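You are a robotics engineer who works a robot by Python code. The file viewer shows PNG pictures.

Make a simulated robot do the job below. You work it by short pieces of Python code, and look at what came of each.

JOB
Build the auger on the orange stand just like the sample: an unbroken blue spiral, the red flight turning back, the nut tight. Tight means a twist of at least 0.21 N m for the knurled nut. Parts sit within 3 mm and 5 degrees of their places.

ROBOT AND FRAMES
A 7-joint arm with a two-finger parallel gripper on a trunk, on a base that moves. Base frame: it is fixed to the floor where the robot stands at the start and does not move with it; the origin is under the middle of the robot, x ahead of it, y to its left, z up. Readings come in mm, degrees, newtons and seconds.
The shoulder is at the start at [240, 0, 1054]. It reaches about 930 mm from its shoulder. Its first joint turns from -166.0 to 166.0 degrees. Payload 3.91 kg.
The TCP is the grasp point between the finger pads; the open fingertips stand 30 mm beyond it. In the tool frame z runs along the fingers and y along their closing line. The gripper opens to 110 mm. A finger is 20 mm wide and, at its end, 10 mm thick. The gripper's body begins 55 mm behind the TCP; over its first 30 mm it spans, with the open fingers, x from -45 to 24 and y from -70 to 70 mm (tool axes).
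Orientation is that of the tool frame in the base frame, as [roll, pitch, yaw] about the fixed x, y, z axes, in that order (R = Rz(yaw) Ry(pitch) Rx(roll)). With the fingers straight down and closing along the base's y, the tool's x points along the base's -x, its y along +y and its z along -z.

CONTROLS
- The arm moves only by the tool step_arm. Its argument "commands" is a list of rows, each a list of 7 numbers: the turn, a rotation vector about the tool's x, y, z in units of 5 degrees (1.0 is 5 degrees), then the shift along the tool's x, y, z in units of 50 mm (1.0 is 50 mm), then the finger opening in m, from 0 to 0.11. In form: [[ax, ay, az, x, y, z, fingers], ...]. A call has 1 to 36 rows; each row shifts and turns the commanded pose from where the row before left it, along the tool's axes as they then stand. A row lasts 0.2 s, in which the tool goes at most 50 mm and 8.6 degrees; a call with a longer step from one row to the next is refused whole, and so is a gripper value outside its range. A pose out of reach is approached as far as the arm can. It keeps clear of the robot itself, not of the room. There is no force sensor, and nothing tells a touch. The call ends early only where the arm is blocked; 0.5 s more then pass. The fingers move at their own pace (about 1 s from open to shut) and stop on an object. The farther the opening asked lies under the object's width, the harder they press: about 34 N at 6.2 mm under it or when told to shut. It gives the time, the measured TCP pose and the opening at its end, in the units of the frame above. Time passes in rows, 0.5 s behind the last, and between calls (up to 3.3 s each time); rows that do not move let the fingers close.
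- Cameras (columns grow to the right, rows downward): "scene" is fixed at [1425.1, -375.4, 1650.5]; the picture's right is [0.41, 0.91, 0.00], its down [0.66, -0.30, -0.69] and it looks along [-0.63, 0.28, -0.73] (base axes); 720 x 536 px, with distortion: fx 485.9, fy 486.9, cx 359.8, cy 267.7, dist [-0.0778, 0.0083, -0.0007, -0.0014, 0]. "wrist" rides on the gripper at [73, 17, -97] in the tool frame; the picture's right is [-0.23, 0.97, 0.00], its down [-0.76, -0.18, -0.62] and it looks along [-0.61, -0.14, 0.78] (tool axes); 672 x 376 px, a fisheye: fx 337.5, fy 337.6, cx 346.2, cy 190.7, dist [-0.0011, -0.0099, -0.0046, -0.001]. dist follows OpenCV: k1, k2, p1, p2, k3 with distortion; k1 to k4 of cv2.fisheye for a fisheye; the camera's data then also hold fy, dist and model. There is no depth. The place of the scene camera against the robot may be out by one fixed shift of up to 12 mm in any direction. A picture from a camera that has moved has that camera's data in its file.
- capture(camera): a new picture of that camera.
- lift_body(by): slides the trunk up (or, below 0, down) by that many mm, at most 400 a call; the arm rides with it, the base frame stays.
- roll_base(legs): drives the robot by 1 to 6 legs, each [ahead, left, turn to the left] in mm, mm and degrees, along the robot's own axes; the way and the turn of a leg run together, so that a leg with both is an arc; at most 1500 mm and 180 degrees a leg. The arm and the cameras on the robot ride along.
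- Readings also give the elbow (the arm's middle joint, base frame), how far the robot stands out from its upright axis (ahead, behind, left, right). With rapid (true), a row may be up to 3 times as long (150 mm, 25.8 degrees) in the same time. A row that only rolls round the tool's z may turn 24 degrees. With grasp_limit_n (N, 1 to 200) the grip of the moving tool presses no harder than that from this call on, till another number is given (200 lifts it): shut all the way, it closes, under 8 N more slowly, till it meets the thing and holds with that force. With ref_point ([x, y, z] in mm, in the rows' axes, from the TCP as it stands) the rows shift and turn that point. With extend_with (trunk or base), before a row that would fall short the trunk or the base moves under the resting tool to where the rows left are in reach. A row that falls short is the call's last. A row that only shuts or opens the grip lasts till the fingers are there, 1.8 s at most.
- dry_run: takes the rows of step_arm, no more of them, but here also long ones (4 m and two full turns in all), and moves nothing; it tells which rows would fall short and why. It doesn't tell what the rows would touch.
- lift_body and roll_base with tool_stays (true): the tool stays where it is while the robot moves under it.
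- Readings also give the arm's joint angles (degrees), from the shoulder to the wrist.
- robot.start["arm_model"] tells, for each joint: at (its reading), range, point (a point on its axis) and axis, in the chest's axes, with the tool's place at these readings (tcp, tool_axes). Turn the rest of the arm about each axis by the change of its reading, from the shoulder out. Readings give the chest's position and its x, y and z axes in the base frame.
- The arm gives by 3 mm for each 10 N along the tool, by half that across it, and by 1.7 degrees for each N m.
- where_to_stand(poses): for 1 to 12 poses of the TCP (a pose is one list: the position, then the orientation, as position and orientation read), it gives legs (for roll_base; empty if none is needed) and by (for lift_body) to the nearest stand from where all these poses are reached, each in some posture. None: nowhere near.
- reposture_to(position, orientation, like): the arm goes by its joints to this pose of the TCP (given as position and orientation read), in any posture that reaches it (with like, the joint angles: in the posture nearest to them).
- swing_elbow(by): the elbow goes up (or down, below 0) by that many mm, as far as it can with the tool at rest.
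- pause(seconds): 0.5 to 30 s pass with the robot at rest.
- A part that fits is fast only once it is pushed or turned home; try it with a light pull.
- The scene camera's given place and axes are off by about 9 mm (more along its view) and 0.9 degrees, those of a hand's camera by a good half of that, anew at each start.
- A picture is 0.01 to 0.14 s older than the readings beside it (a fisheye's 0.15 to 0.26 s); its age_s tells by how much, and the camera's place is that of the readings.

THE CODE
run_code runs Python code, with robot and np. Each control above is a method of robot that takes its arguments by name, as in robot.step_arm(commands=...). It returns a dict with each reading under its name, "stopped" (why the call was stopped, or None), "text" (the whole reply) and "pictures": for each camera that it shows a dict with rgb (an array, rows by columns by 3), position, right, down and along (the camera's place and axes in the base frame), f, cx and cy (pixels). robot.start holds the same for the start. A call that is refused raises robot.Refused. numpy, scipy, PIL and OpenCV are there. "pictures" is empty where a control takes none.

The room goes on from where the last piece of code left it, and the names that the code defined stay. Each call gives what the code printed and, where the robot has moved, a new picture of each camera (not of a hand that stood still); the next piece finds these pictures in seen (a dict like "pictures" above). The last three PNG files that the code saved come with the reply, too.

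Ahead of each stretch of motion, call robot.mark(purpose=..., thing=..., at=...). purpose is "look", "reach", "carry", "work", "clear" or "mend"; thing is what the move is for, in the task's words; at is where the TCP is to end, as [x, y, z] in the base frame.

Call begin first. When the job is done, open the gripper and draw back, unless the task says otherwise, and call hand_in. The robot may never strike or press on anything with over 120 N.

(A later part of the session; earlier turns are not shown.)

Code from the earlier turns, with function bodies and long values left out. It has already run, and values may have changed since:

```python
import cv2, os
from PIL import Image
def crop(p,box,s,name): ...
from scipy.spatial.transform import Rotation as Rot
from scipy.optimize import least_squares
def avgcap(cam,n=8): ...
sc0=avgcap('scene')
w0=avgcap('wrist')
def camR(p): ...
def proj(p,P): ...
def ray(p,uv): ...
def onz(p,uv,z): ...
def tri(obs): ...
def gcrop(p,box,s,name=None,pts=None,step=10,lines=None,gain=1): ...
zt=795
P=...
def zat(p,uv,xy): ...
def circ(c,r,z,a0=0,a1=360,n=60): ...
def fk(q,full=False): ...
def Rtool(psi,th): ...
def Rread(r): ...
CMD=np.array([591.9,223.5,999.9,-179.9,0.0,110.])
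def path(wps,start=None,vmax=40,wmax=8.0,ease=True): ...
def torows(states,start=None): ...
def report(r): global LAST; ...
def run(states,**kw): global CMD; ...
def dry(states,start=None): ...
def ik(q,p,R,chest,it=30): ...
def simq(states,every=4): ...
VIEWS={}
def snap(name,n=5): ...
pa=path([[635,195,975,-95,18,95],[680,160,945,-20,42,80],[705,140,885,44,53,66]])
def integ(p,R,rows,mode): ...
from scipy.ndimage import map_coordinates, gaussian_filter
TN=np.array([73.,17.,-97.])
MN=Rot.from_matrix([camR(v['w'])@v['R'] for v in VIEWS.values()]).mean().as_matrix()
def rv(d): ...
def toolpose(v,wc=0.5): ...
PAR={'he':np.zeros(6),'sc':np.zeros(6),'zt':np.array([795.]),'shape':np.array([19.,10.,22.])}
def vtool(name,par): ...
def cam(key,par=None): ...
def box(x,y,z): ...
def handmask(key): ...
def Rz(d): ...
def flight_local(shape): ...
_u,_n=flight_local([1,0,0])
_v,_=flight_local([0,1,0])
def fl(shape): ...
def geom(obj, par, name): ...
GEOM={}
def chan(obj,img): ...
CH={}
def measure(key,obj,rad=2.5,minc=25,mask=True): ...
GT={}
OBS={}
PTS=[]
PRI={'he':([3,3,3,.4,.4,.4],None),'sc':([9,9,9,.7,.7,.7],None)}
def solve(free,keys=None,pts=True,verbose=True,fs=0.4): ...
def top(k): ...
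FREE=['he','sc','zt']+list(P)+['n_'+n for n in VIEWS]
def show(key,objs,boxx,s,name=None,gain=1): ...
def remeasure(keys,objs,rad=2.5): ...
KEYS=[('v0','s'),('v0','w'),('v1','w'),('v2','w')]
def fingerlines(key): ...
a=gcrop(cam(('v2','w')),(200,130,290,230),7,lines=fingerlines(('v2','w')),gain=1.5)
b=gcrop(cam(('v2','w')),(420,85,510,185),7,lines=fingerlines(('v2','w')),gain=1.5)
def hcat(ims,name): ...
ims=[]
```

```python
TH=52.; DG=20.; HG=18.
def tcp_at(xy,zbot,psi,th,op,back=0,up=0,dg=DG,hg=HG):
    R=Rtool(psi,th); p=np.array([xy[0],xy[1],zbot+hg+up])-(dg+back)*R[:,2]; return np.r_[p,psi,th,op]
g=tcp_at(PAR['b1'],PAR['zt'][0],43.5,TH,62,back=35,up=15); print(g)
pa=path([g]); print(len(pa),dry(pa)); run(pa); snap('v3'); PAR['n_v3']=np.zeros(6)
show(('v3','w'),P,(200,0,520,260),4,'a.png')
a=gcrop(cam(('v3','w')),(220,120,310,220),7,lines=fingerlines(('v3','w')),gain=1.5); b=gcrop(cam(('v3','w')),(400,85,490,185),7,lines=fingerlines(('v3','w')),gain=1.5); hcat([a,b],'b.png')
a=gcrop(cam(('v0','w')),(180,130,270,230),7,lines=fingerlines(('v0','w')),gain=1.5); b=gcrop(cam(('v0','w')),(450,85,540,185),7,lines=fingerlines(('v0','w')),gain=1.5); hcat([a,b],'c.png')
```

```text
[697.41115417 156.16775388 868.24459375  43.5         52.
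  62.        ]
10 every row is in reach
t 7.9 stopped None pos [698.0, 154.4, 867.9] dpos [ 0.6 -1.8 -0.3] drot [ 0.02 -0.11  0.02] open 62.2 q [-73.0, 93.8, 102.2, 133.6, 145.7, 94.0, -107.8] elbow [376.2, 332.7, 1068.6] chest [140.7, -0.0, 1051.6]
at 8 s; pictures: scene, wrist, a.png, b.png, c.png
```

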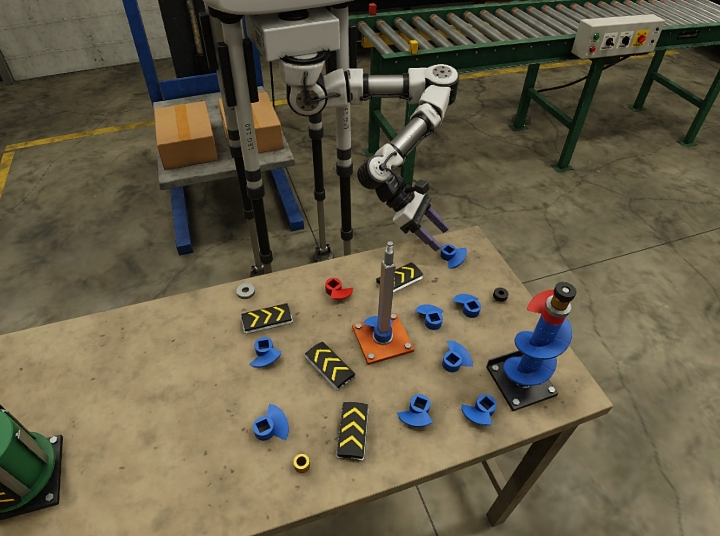

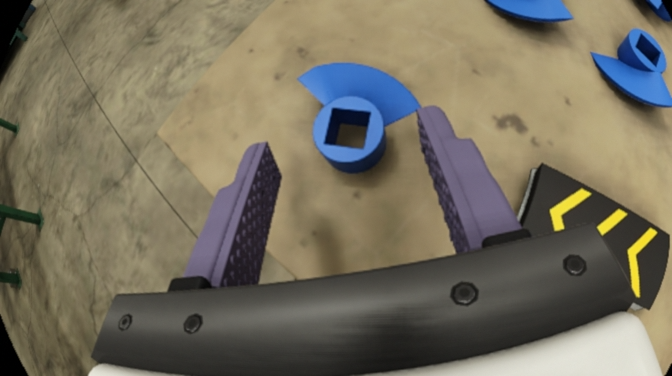

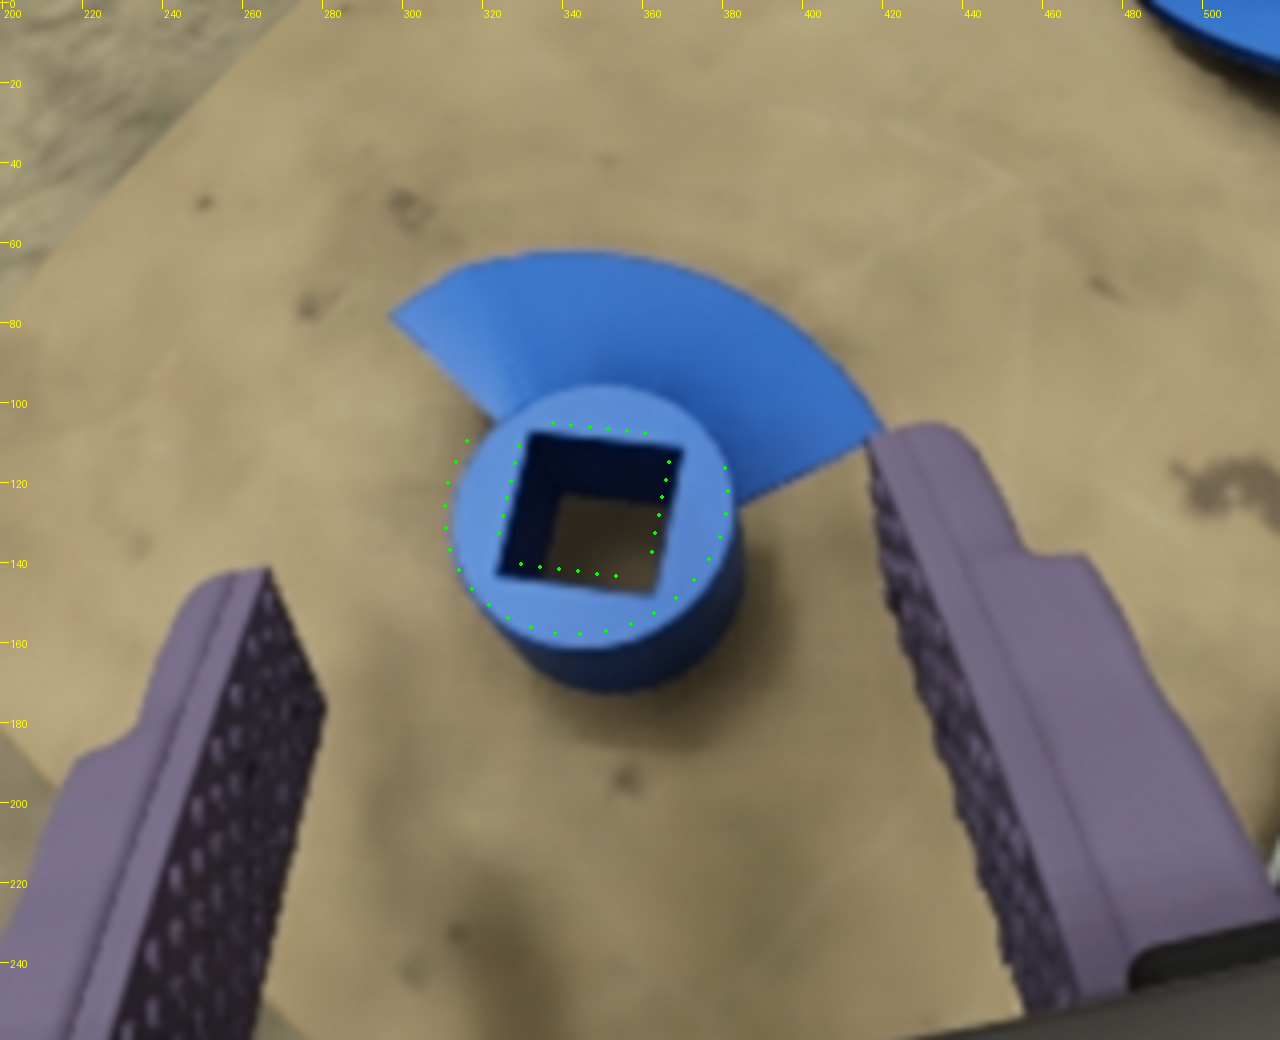

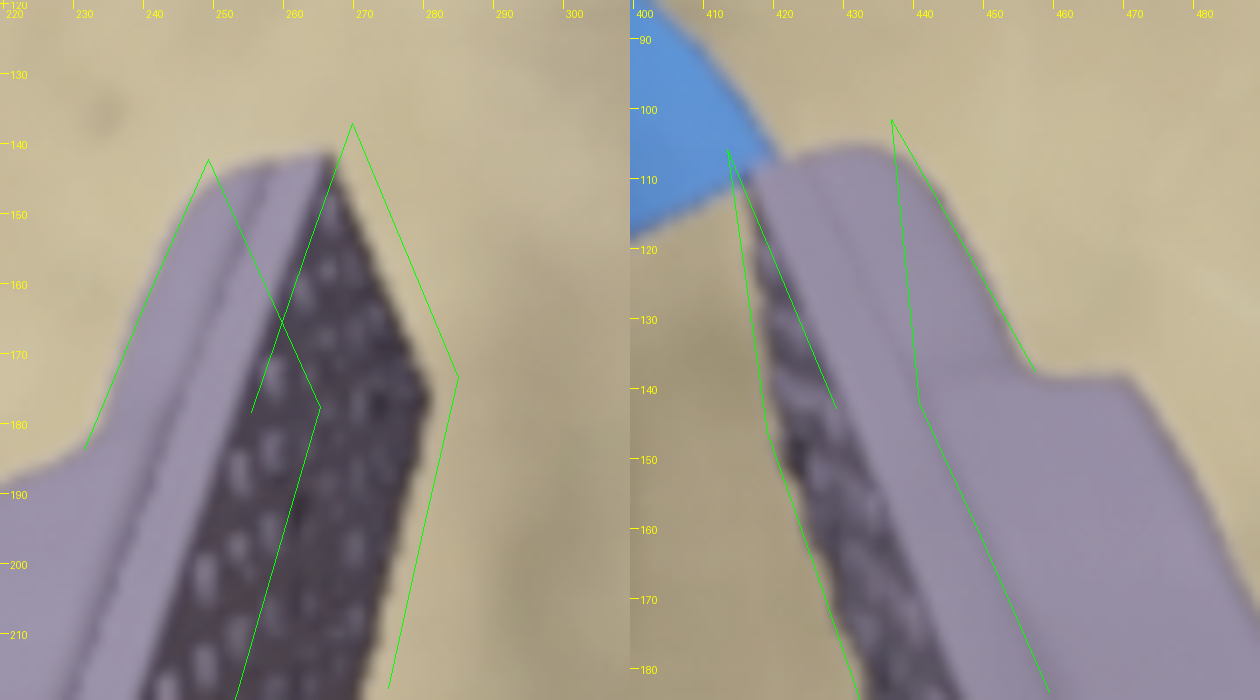

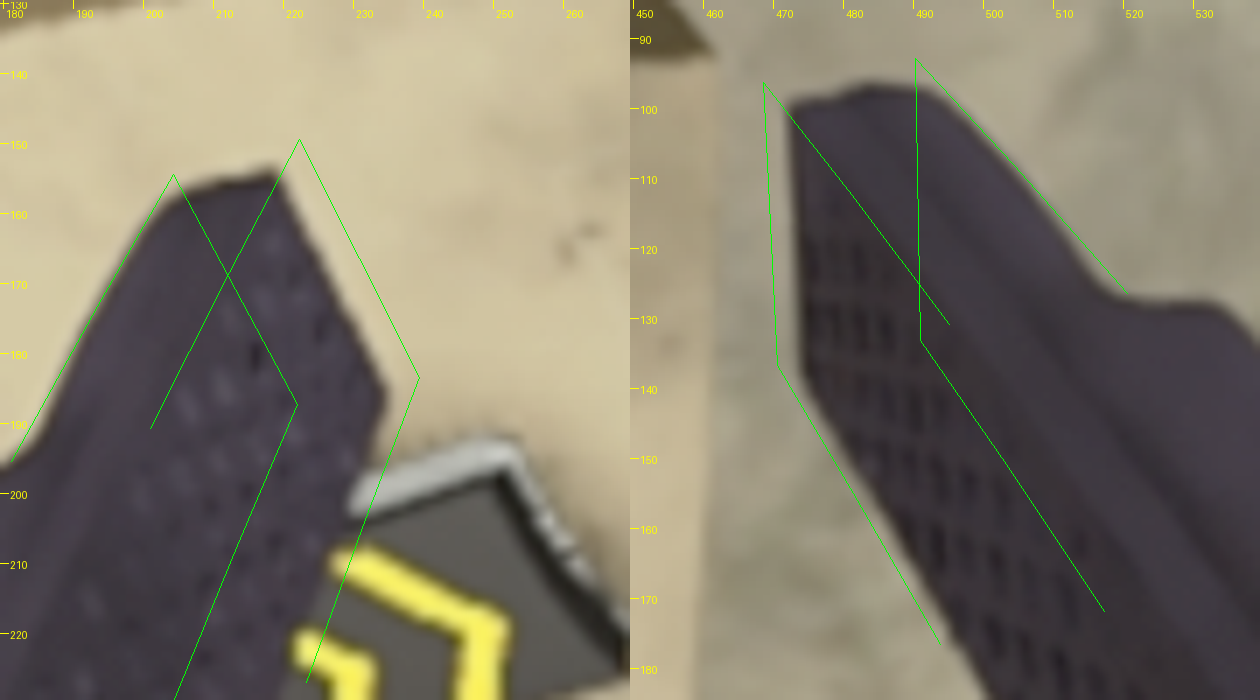

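```python
X0,X1,Y0,Y1,RES=600,1200,-480,300,0.75
gx,gy=np.meshgrid(np.arange(X0,X1,RES),np.arange(Y0,Y1,RES),indexing='ij')
def rectify(key):
    cm=cam(key); G=np.c_[gx.ravel(),gy.ravel(),np.full(gx.size,PAR['zt'][0])]; uv=proj(cm,G).astype(np.float32)
    d=G-cm['position']; dist=np.linalg.norm(d,axis=1); ok=(d@cm['along'])/dist>0.55
    img=cm['f32'].astype(np.float32); r,g_,b=img[...,0],img[...,1],img[...,2]
    sm_=cv2.GaussianBlur(img,(0,0),0.8); r,g_,b=[sm_[...,i] for i in range(3)]
    tab=(r>b*1.12)&(r<b*1.75)&(r>g_*1.03)&(r<g_*1.35)&(r>75)&(handmask(key)==0)
    tab=cv2.erode(tab.astype(np.uint8),np.ones((7,7),np.uint8),borderValue=0)
    mx,my=uv[:,0].reshape(gx.shape),uv[:,1].reshape(gx.shape)
    I=cv2.remap(np.log(img.mean(2)+5),mx,my,cv2.INTER_CUBIC); M=cv2.remap(tab,mx,my,cv2.INTER_NEAREST)*ok.reshape(gx.shape)
    M=M*(gx>681+(gy-299)*0.116+12)
    hp=gaussian_filter(I,2.0)-gaussian_filter(I,7)
    res=(dist/cm['f']*np.sqrt(dist/np.abs(d[:,2]))).reshape(gx.shape)
    return hp.astype(np.float32),M>0,res
SPOTS=[]
def findspots(keys,maxn=90):
    from scipy.ndimage import minimum_filter
    Rr={k:rectify(k) for k in keys}; w=14; sr=7
    val={k:minimum_filter(Rr[k][1],2*w+1) for k in keys}
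    best=np.argmin([np.where(val[k],Rr[k][2],99) for k in keys],0); cnt=sum(val[k].astype(int) for k in keys)
    ref=np.choose(best,[Rr[k][0] for k in keys]); ref=np.where(cnt>=2,ref,0)
    c=np.argwhere((ref==minimum_filter(ref,25))&(ref<-0.025)); c=sorted(c,key=lambda ij:ref[ij[0],ij[1]]*np.sqrt(cnt[ij[0],ij[1]]))[:maxn*2]
    SPOTS.clear()
    for i,j in c:
        if min(i,j)<w+sr or i>=gx.shape[0]-w-sr or j>=gx.shape[1]-w-sr: continue
        T=Rr[keys[best[i,j]]][0][i-w:i+w+1,j-w:j+w+1]; ob=[]
        for k in keys:
            if not val[k][i,j]: continue
            m=cv2.matchTemplate(Rr[k][0][i-w-sr:i+w+sr+1,j-w-sr:j+w+sr+1],T,cv2.TM_CCOEFF_NORMED); a,b=np.unravel_index(m.argmax(),m.shape)
            if m[a,b]<0.85 or a in(0,2*sr) or b in(0,2*sr): continue
            da=.5*(m[a-1,b]-m[a+1,b])/(m[a-1,b]-2*m[a,b]+m[a+1,b]); db=.5*(m[a,b-1]-m[a,b+1])/(m[a,b-1]-2*m[a,b]+m[a,b+1])
            Xp=[gx[i,j]+(a+da-sr)*RES,gy[i,j]+(b+db-sr)*RES,PAR['zt'][0]]
            ob.append((k,proj(cam(k),Xp)[0],np.hypot(0.25*Rr[k][2][i,j],0.15)))
        if len(ob)>=2: SPOTS.append(ob)
        if len(SPOTS)>=maxn: break
    global SP
    SP={}
    for n,ob in enumerate(SPOTS):
        for k,uv,sg in ob: SP.setdefault(k,[]).append((n,*(camR(cam(k))@ray(cam(k),uv)[0]),sg))
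    SP={k:np.array(v) for k,v in SP.items()}; print('spots',len(SPOTS),{k:len(v) for k,v in SP.items()})
SP={}
def spotres(par,cs):
    if not SP: return np.zeros(0)
    n=len(SPOTS); acc=np.zeros((n,2)); ws=np.zeros(n); XX={}
    for k,a in SP.items():
        if k not in cs: cs[k]=cam(k,par)
        v=a[:,1:4]@camR(cs[k]); o=cs[k]['position']; XX[k]=(o+v*((par['zt'][0]-o[2])/v[:,2])[:,None])[:,:2]
        i=a[:,0].astype(int); w=1/a[:,4]**2; acc[i]+=XX[k]*w[:,None]; ws[i]+=w
    m=acc/ws[:,None]; r=np.concatenate([((XX[k]-m[a[:,0].astype(int)])/a[:,4:5]).ravel() for k,a in SP.items()])
    return np.sign(r)*np.sqrt(2*(np.sqrt(1+r*r)-1))
def solve(free,keys=None,pts=True,verbose=True,fs=0.4,spots=True):
    keys=[k for k in (OBS if keys is None else keys) if k in OBS and len(OBS[k])>=6]
    sizes=[len(PAR[f]) for f in free]; idx=np.r_[0,np.cumsum(sizes)]
    def unpack(x):
        par=dict(PAR)
        for f,a,b in zip(free,idx[:-1],idx[1:]): par[f]=x[a:b]
        return par
    def res(x,split=False):
        par=unpack(x); cs={}; out=[]
        for (key,obj) in keys:
            if key not in cs: cs[key]=cam(key,par)
            o=OBS[(key,obj)]; X,_=geom(obj,par,key[0]); uv=proj(cs[key],X[o[:,0].astype(int)])
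            out.append(((uv-o[:,1:3])*o[:,3:5]).sum(1))
        if split: return out,(spotres(par,cs) if spots else np.zeros(0))
        out=[np.sign(r)*np.sqrt(2*fs*fs*(np.sqrt(1+(r/fs)**2)-1))/0.6 for r in out]
        if spots: out.append(spotres(par,cs))
        if pts:
            for key,fn,uv,sg in PTS:
                if key not in cs: cs[key]=cam(key,par)
                out.append((proj(cs[key],fn(par))-uv).ravel()/sg)
        for f in free:
            if f.startswith('n_'): out.append(par[f]/np.array([.5,.5,.5,.1,.1,.1]))
            elif f in PRI: out.append((par[f]-(0 if PRI[f][1] is None else np.array(PRI[f][1])))/np.array(PRI[f][0]))
        return np.concatenate(out)
    x=np.concatenate([PAR[f] for f in free]).astype(float); r=res(x)
    for it in range(25):
        J=np.array([(res(x+1e-4*e)-r)/1e-4 for e in np.eye(len(x))]).T; H=J.T@J+1e-8*np.eye(len(x)); dx=-np.linalg.solve(H,J.T@r)
        for a in (1,.5,.2,.05):
            r2=res(x+a*dx)
            if r2@r2<r@r: break
        else: break
        gain=r@r-r2@r2; x=x+a*dx; r=r2
        if gain<0.01: break
    PAR.update(unpack(x)); sd=np.sqrt(np.diag(np.linalg.inv(H)))
    if verbose:
        for f,a,b in zip(free,idx[:-1],idx[1:]):
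            if verbose==2 or not f.startswith('n_'): print(f,PAR[f].round(2),'+-',sd[a:b].round(2))
        e,sr=res(x,True); print({f'{k[0][0]}{k[0][1]}:{k[1]}':(len(q),round(float(np.sqrt((q**2).mean())),2)) for k,q in zip(keys,e)} if len(keys)<30 else np.sqrt((np.concatenate(e)**2).mean()),'spot rms',np.sqrt((sr**2).mean()) if len(sr) else None)
PAR['fp']=np.array([1.,29.,10.]); PRI['fp']=([1,1,1],[1,29.5,10])
def fcorner(n,sx,sy): return lambda par:(lambda p,R:p+R@np.array([sx*par['fp'][2],sy*(VIEWS[n]['open']/2+par['fp'][0]),par['fp'][1]]))(*vtool(n,par))
PTS.clear()
for n,cs in {'v0':[(218.8,153),(235,186),(472,99.3),(474,138)],'v2':[(247.5,146),(262.8,178.5),(437.8,104.7),(441,143)],'v3':[(266.8,141),(281.2,176),(416,109.3),(420.3,147)]}.items():
    for (sx,sy),uv in zip([(1,-1),(-1,-1),(1,1),(-1,1)],cs): PTS.append(((n,'w'),fcorner(n,sx,sy),np.array(uv),1.0 if (sx,sy)!=(-1,1) else 2.0))
KEYS=[('v0','s')]+[(n,'w') for n in VIEWS]
FREE=['he','sc','zt','shape','fp']+list(P)+['n_'+n for n in VIEWS]
remeasure([('v3','w')],P,5); solve(FREE,verbose=False)
for it in range(2):
    remeasure(KEYS,P,1.5); findspots(KEYS); PRI['shape']=([2,2,2],[18,10,22]); solve(FREE,verbose=2*it)
```

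```text
spots 44 {('v0', 's'): 34, ('v0', 'w'): 31, ('v1', 'w'): 20, ('v2', 'w'): 22, ('v3', 'w'): 9}
spots 43 {('v0', 's'): 34, ('v0', 'w'): 30, ('v1', 'w'): 20, ('v2', 'w'): 21, ('v3', 'w'): 9}
he [-2.42 -0.21  3.49  0.05 -0.11 -0.43] +- [0.6  0.26 0.99 0.08 0.07 0.12]
sc [ 9.79 -8.79  1.74 -0.82 -0.37  0.85] +- [3.58 3.04 3.09 0.1  0.13 0.1 ]
zt [799.] +- [1.05]
shape [18.81 10.36 21.89] +- [0.08 0.05 0.15]
fp [ 0.83 29.34  9.34] +- [0.36 0.55 0.18]
b1 [729.37 185.65  23.47] +- [0.44 0.32 0.7 ]
b2 [ 823.97 -317.74  -11.67] +- [1.46 1.82 3.31]
b3 [901.95  43.69 170.99] +- [1.04 0.75 1.53]
b4 [907.23 140.24 177.06] +- [0.97 0.62 1.98]
b5 [1010.67   24.65  111.71] +- [1.41 0.97 2.69]
b6 [1071.77  -84.2   -48.46] +- [1.72 1.32 3.18]
b7 [1124.     31.9   -73.82] +- [1.77 1.21 3.21]
b8 [ 997.9  -369.97   95.67] +- [1.94 2.05 3.01]
red [ 722.55 -121.96   23.08] +- [0.9  1.14 2.67]
n_v0 [ 0.29 -0.3  -0.04 -0.02 -0.02  0.1 ] +- [0.43 0.4  0.39 0.07 0.08 0.06]
n_v1 [-0.06 -0.61  0.26 -0.06 -0.03  0.07] +- [0.35 0.36 0.39 0.08 0.07 0.06]
n_v2 [-0.69  0.5   0.03  0.07  0.04 -0.34] +- [0.34 0.35 0.34 0.08 0.08 0.06]
n_v3 [ 0.44  0.44 -0.25 -0.   -0.03  0.14] +- [0.35 0.42 0.4  0.09 0.09 0.07]
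{'v0s:b1': (47, 0.46), 'v0s:b2': (47, 0.39), 'v0s:b3': (46, 0.26), 'v0s:b4': (47, 0.22), 'v0s:b5': (47, 0.13), 'v0s:b6': (47, 0.18), 'v0s:b7': (47, 0.16), 'v0s:b8': (47, 0.11), 'v0s:red': (47, 0.36), 'v0w:b1': (47, 0.23), 'v0w:b2': (44, 0.55), 'v0w:red': (47, 0.43), 'v1w:b1': (41, 0.13), 'v1w:b3': (47, 0.36), 'v1w:b4': (47, 0.29), 'v1w:b5': (47, 0.33), 'v2w:b1': (47, 0.2), 'v3w:b1': (47, 0.31), 'v3w:b3': (19, 0.15)} spot rms 0.3270493387836337
at 8 s; pictures: none, as the robot has not moved
```

```python
def offs(name):
    p,R=vtool(name,PAR); c=VIEWS[name]['cmd']; return p-c[:3],np.degrees(Rot.from_matrix(R@Rtool(c[3],c[4]).T).as_rotvec())
for n in VIEWS: print(n,[x.round(2) for x in offs(n)], (toolpose(VIEWS[n],1)[0]-vtool(n,PAR)[0]).round(2),(toolpose(VIEWS[n],0)[0]-vtool(n,PAR)[0]).round(2))
g=tcp_at(PAR['b1'],799.5,43.5,TH,50); g[:3]-=offs('v3')[0]; print(g)
mid=g.copy(); mid[:3]-=15*Rtool(43.5,TH)[:,2]; mid[2]+=3; mid[5]=52
pa=path([mid,g],vmax=16); cl=g.copy(); cl[5]=0
run(list(pa)+[g,cl,cl]); snap('v4'); PAR['n_v4']=np.zeros(6)
show(('v4','w'),['b1'],(230,60,470,260),5,'a.png')
s=cam(('v4','s')); u=proj(s,CMD[:3])[0].astype(int); gcrop(s,(u[0]-70,u[1]-80,u[0]+50,u[1]+40),8,'b.png',gain=1.4,pts=proj(s,[cam(('v4','w'))['position']]))
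```

```text
v0 [array([ 0.47, -0.92, -0.09]), array([-0.03,  0.02,  0.04])] [-0.1  -0.33 -0.  ] [-0.47  0.92  0.09]
v1 [array([ 0.9 , -0.89, -0.66]), array([-0.19,  0.24,  0.25])] [-0.15  0.7   0.32] [ 0.27  0.53 -0.84]
v2 [array([ 0.96, -2.37, -1.01]), array([ 0.3 ,  0.15, -0.31])] [ 0.62 -0.99 -0.16] [ 0.77 -0.01  0.09]
v3 [array([ 1.27, -1.07, -1.07]), array([ 0.08, -0.11,  0.21])] [-0.2  -0.19 -0.23] [-0.68 -0.69  0.73]
[716.67126107 175.87336765 830.88623966  43.5         52.
  50.        ]
t 10.2 stopped None pos [716.1, 173.6, 830.7] dpos [-0.6 -2.3 -0.2] drot [ 0.02 -0.11  0.02] open 36.9 q [-72.7, 91.1, 107.0, 128.2, 150.7, 89.2, -107.2] elbow [378.8, 336.2, 1051.6] chest [140.7, -0.0, 1051.6]
at 10 s; pictures: scene, wrist, a.png, b.png
```

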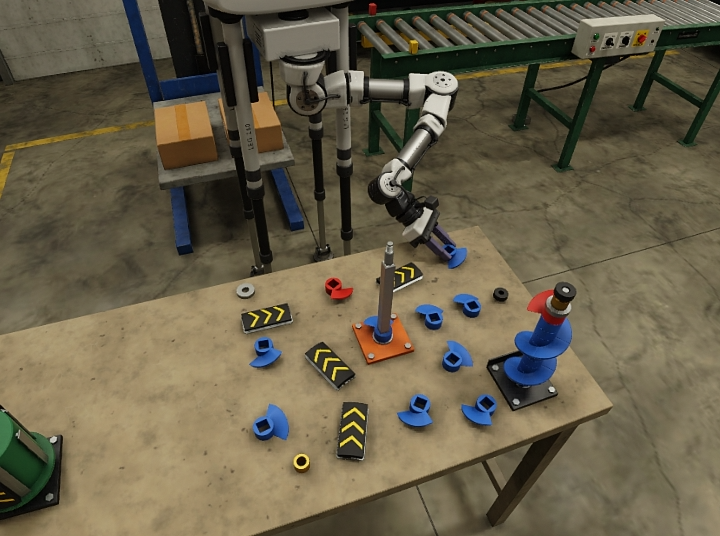

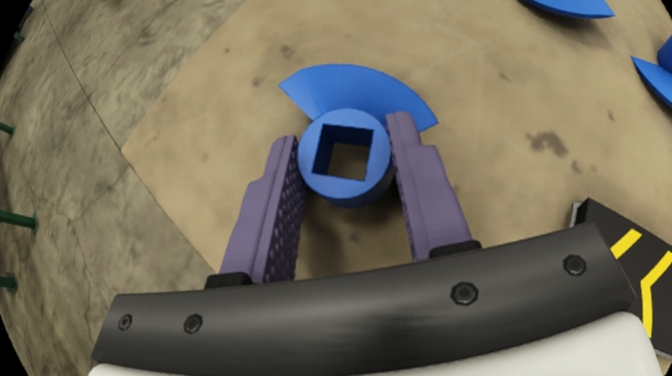

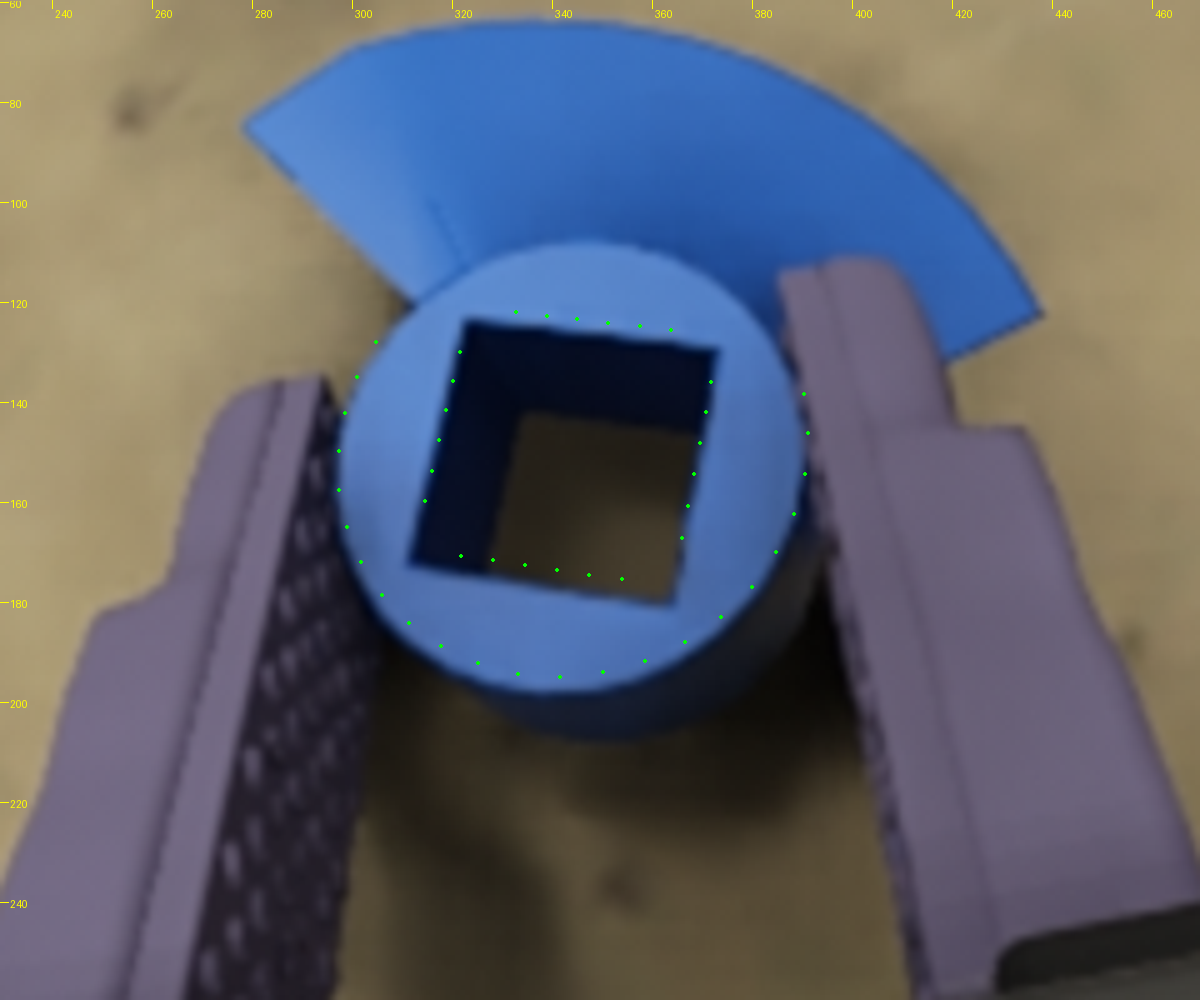

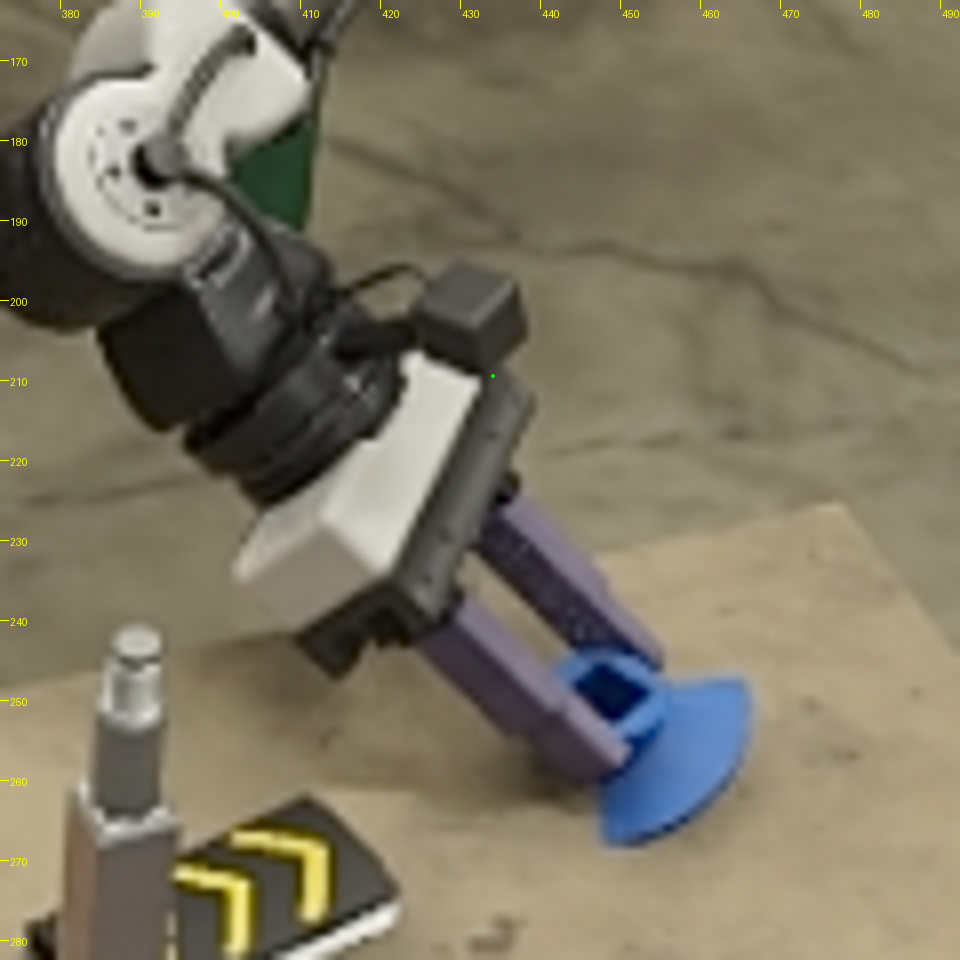

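```python
def Lmat(th): return Rtool(0,th).T   # level frame (fwd,left,up) -> tool axes
HELD={}
def heldpose(obj,par,name,tool=None):
    x=par[obj]; p,R=vtool(name,par) if tool is None else tool; L=R@Lmat(HELD[obj])
    return p+L@x[:3], L@rv([x[4],x[5],0])@Rz(x[3])      # centre of the top face, axes
def mkheld(obj,th,init):
    HELD[obj]=th; PAR[obj]=np.array(init,float); PRI[obj]=([5,5,1.5,10,.3,.3],np.array(init,float))
    def gm(par,name):
        c,M=heldpose(obj,par,name); pts,nr=fl(par['shape']); return pts@M.T+c,nr@M.T
    GEOM[obj]=gm
t=np.radians(TH); NOM=[DG*np.sin(t),0,-DG*np.cos(t)+22-HG]
mkheld('h2',TH,NOM+[-20,0,0])
def fitheld(obj,name,first=True,verbose=True):
    key=(name,'w')
    for rad in ([6,3,1.5] if first else [2.5,1.5]):
        OBS[(key,obj)]=measure(key,obj,rad,mask=False); solve([obj],[(key,obj)],pts=False,spots=False,verbose=verbose and rad==1.5)
fitheld('h2','v4')
c,M=heldpose('h2',PAR,'v4'); print(c.round(1),np.degrees(Rot.from_matrix(M).as_rotvec()).round(2))
s=cam(('v0','s')); zt=PAR['zt'][0]
b=onz(s,[(357.8,325),(393,315.4),(407.3,345),(370.7,355.2)],zt+12);print(b.round(1),b.mean(0))
cn=onz(s,[(351.6,323.8),(367.7,362.3),(413.6,348.7)],zt+8);print(cn.round(1),(cn[0]+cn[2])/2,np.degrees(np.arctan2(*(cn[1]-cn[0])[1::-1])),np.degrees(np.arctan2(*(cn[2]-cn[1])[1::-1])))
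for uv in [(389.5,242.7),(389,250.5),(387.7,263.5),(382.8,329)]: print(uv,zat(s,uv,b.mean(0)[:2]).round(1))
gcrop(s,(372,235,406,280),24,'a.png',step=5,gain=1.3)
```

```text
h2 [ 16.59   0.15  -8.98 -19.73  -0.09  -0.05] +- [0.14 0.1  0.41 0.96 0.29 0.29]
{'v4w:h2': (46, 0.54)} spot rms None
[728.2 185.2 820.9] [-2.000e-02 -2.100e-01  2.384e+01]
[[ 849.4 -114.8  811. ]
 [ 856.   -32.6  811. ]
 [ 938.9  -40.5  811. ]
 [ 931.3 -121.8  811. ]] [893.92235043 -77.42969549 811.00102746]
[[ 838.3 -124.6  807. ]
 [ 942.2 -133.5  807. ]
 [ 950.2  -31.1  807. ]] [894.24953995 -77.8526657  807.00102746] -4.88868092616956 85.50377113538804
(389.5, 242.7) [ 893.8  -77.6 1078.2]
(389, 250.5) [ 893.9  -77.4 1059.5]
(387.7, 263.5) [ 893.7  -77.9 1026.8]
(382.8, 329) [894.1 -77.2 831.3]
at 10 s; pictures: a.png
```

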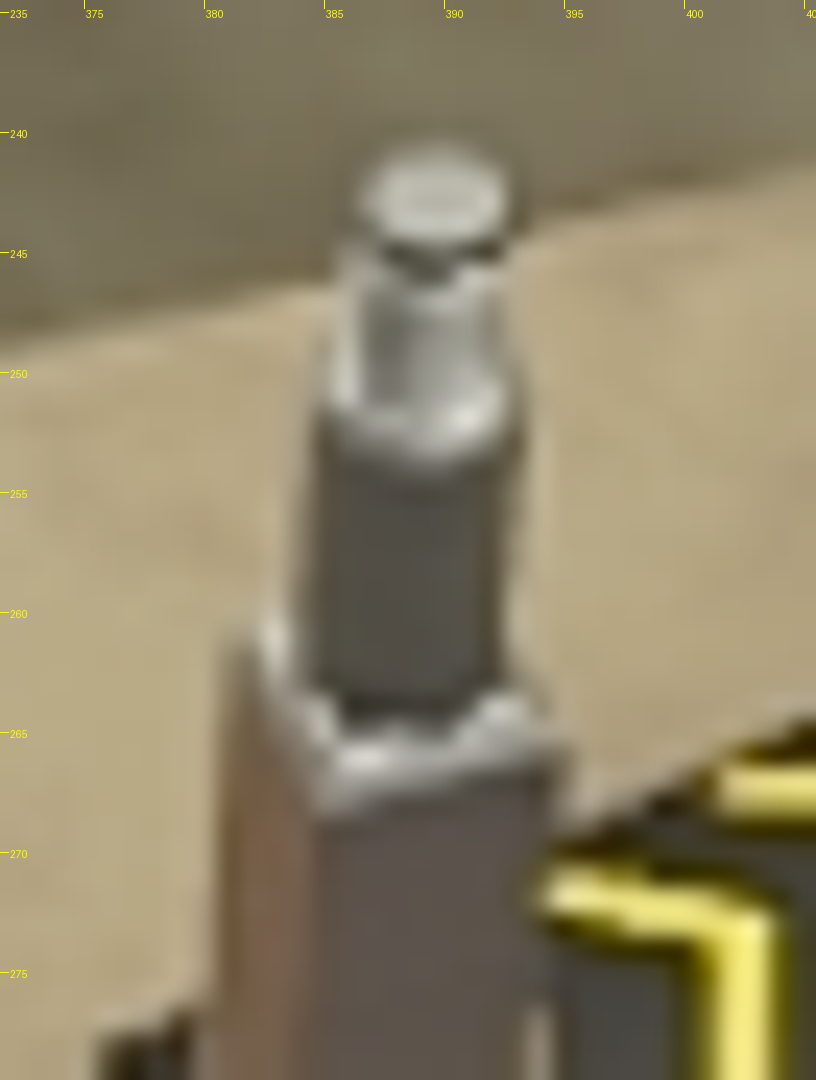

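```python
SH=np.array([894.,-77.6]); GAM=-4.8
def hold_at(obj,xy,zbot,psi,hgt=22.):
    x=PAR[obj]; p=np.array([xy[0],xy[1],zbot+hgt])-Rz(psi)@x[:3]; return np.r_[p,psi,HELD[obj],0]
def fakecam(st):
    R=Rtool(st[3],st[4]); o=dict(w0); o['position']=st[:3]+R@(TN+PAR['he'][:3]); o['right'],o['down'],o['along']=rv(PAR['he'][3:])@MN@R.T; return o
w1=hold_at('h2',(732,181),835,40); w2=hold_at('h2',(800,55),1000,-25); w3=hold_at('h2',(848,-42),1092,-66); w4=hold_at('h2',SH,1092,-75.1)
for w in (w2,w3,w4): print(w.round(0),proj(fakecam(w),[[*SH,z] for z in (1078,1027,950,830)]).round(0).tolist())
pa=path([w1,w2,w3]); print(len(pa),dry(pa)); simq(pa); print([i for i,s in enumerate(pa) if abs(s[3]+25)<5])
```

```text
[ 785.   62. 1031.  -25.   52.    0.] [[434.0, -152.0], [437.0, -85.0], [435.0, -5.0], [431.0, 74.0]]
[ 841.  -27. 1123.  -66.   52.    0.] [[293.0, 98.0], [317.0, 132.0], [339.0, 164.0], [358.0, 192.0]]
[ 890.  -62. 1123.  -75.   52.    0.] [[356.0, 175.0], [368.0, 195.0], [379.0, 213.0], [387.0, 228.0]]
16 every row is in reach
0 [718. 173. 850.  42.  52.   0.] [ -74.   93.  105.  130.  148.   88. -105.] elbow [ 374.  336. 1061.]
4 [744. 128. 953.  13.  52.   0.] [-81. 102.  90. 132. 133.  64. -80.] elbow [ 331.  343. 1124.]
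8 [ 776.   77. 1013.  -17.   52.    0.] [-81. 107.  85. 122. 103.  39. -40.] elbow [ 327.  333. 1163.]
12 [ 813.   16. 1082.  -47.   52.    0.] [-69. 101.  75. 102.  65.  51.  14.] elbow [ 401.  315. 1127.]
15 [ 841.  -27. 1123.  -66.   52.    0.] [-55.  99.  70.  84.  55.  67.  35.] elbow [ 473.  269. 1118.]
[9]
at 10 s; pictures: scene, wrist
```

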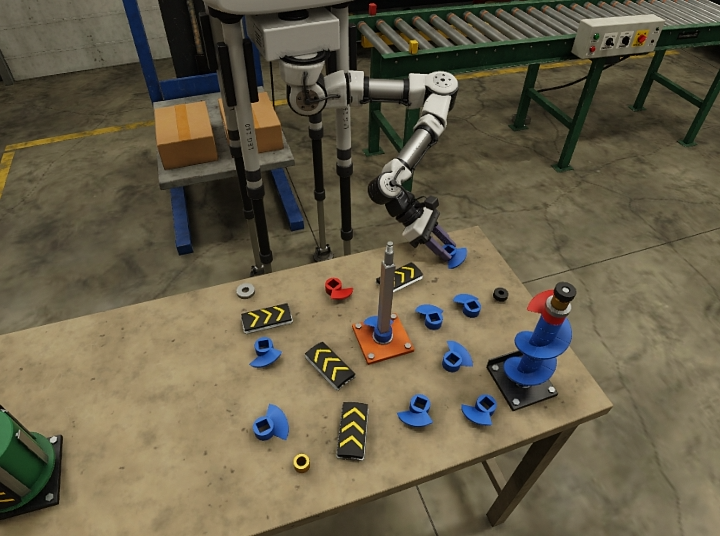

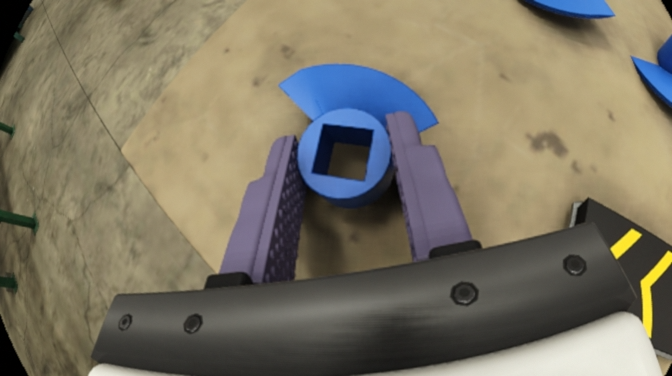

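```python
w2=hold_at('h2',(775,55),1005,-35); w3=hold_at('h2',(820,-52),1092,-75.1)
for w in (w2,w3): print(w.round(0),proj(fakecam(w),[[*SH,z] for z in (1078,1027,950,830)]).round(0).tolist())
pa=path([w1,w2,w3]); print(len(pa),dry(pa))
for i in range(8,len(pa)): print(i,pa[i].round(0),proj(fakecam(pa[i]),[[*SH,z] for z in (1078,1027,950,830)]).round(0).tolist())
```

```text
[ 761.   64. 1036.  -35.   52.    0.] [[351.0, -153.0], [364.0, -93.0], [377.0, -18.0], [388.0, 59.0]]
[ 816.  -36. 1123.  -75.   52.    0.] [[234.0, 125.0], [268.0, 153.0], [301.0, 179.0], [330.0, 203.0]]
17 every row is in reach
8 [ 749.   93. 1003.  -18.   52.    0.] [[472.0, -192.0], [474.0, -137.0], [469.0, -58.0], [458.0, 30.0]]
9 [ 754.   81. 1017.  -25.   52.    0.] [[417.0, -183.0], [423.0, -124.0], [426.0, -46.0], [425.0, 39.0]]
10 [ 760.   68. 1032.  -33.   52.    0.] [[364.0, -161.0], [375.0, -101.0], [387.0, -25.0], [396.0, 54.0]]
11 [ 767.   53. 1048.  -41.   52.    0.] [[317.0, -126.0], [335.0, -67.0], [353.0, 3.0], [370.0, 75.0]]
12 [ 775.   36. 1065.  -48.   52.    0.] [[278.0, -82.0], [301.0, -26.0], [327.0, 38.0], [350.0, 100.0]]
13 [ 786.   17. 1082.  -56.   52.    0.] [[249.0, -29.0], [278.0, 22.0], [308.0, 77.0], [336.0, 129.0]]
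14 [ 797.   -4. 1098.  -64.   52.    0.] [[233.0, 31.0], [265.0, 74.0], [299.0, 118.0], [329.0, 159.0]]
15 [ 809.  -25. 1115.  -71.   52.    0.] [[230.0, 94.0], [264.0, 127.0], [298.0, 159.0], [328.0, 189.0]]
16 [ 816.  -36. 1123.  -75.   52.    0.] [[234.0, 125.0], [268.0, 153.0], [301.0, 179.0], [330.0, 203.0]]
at 10 s; pictures: scene, wrist
```

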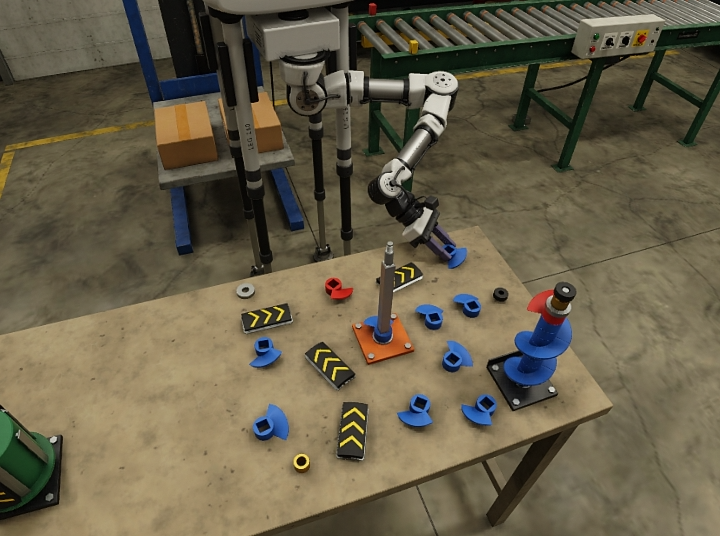

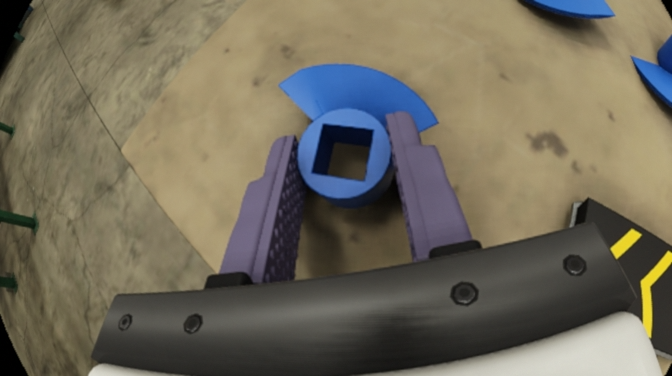

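```python
robot.mark(purpose='carry',thing='blue flight',at=[890,-62,862])
st14=(pa[14]+pa[15])/2
pb=path([w1,w2,st14]); run(pb); snap('v5'); PAR['n_v5']=np.zeros(6)
cm=cam(('v5','w')); gcrop(cm,(190,20,350,180),7,'a.png',pts=proj(cm,[[*SH,z] for z in (1078,1059.5,1027,950,830)]))
```

```text
t 13.9 stopped None pos [802.3, -15.1, 1106.8] dpos [-1.  -0.8  0.2] drot [ 0.09  0.04 -0.05] open 36.6 q [-61.1, 96.8, 70.1, 92.8, 53.6, 65.3, 34.5] elbow [441.5, 294.9, 1107.8] chest [139.0, -0.1, 1052.6]
at 14 s; pictures: scene, wrist, a.png
```

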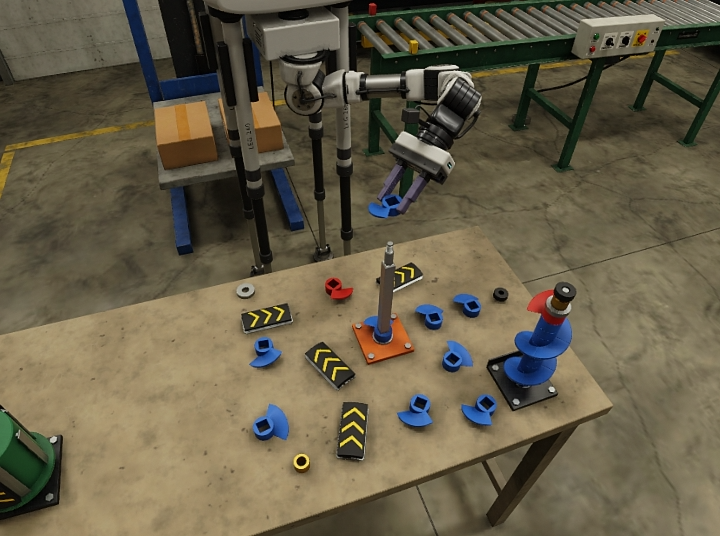

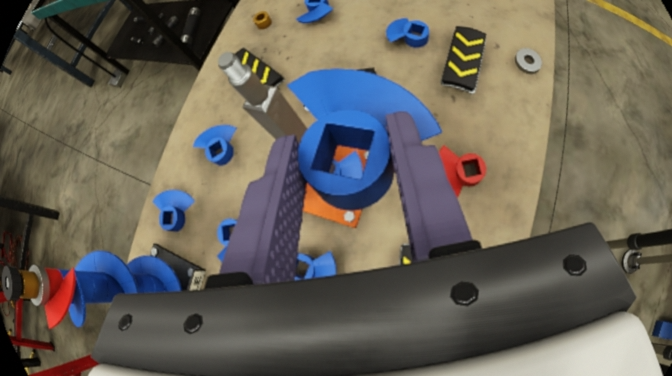

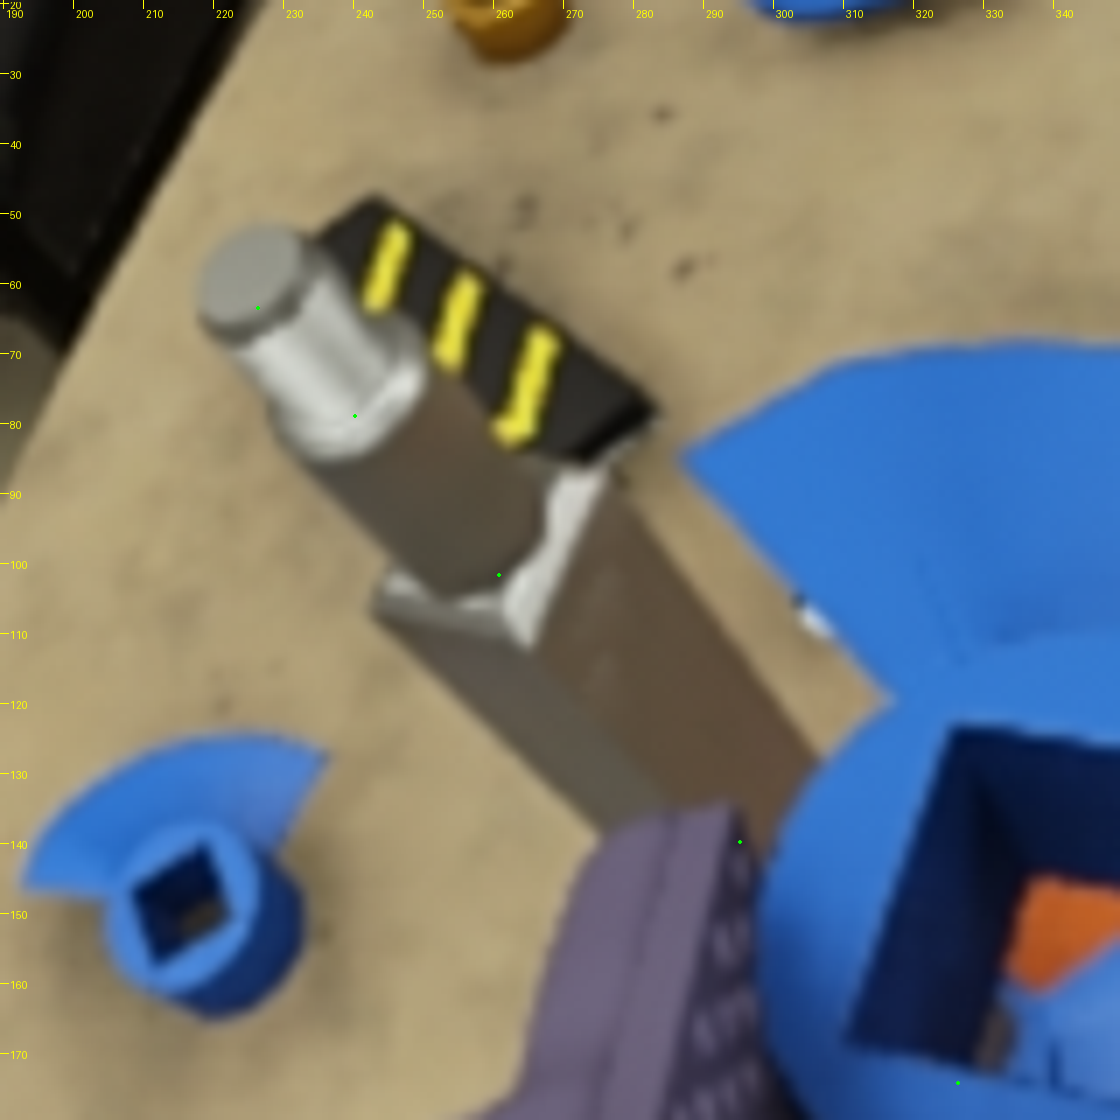

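```python
hcat([gcrop(cam((n,'w')),(265,55,455,220),4,gain=1.5,step=20) for n in('v4','v5')],'a.png')
gcrop(cam(('v5','w')),(0,235,215,340),6,'b.png',gain=1.3,step=20)
s=cam(('v5','s')); u=proj(s,CMD[:3])[0].astype(int); gcrop(s,(u[0]-45,u[1]-40,u[0]+35,u[1]+30),12,'c.png',gain=1.3,pts=proj(s,geom('h2',PAR,'v5')[0]))
```

```text
at 14 s; pictures: a.png, b.png, c.png
```

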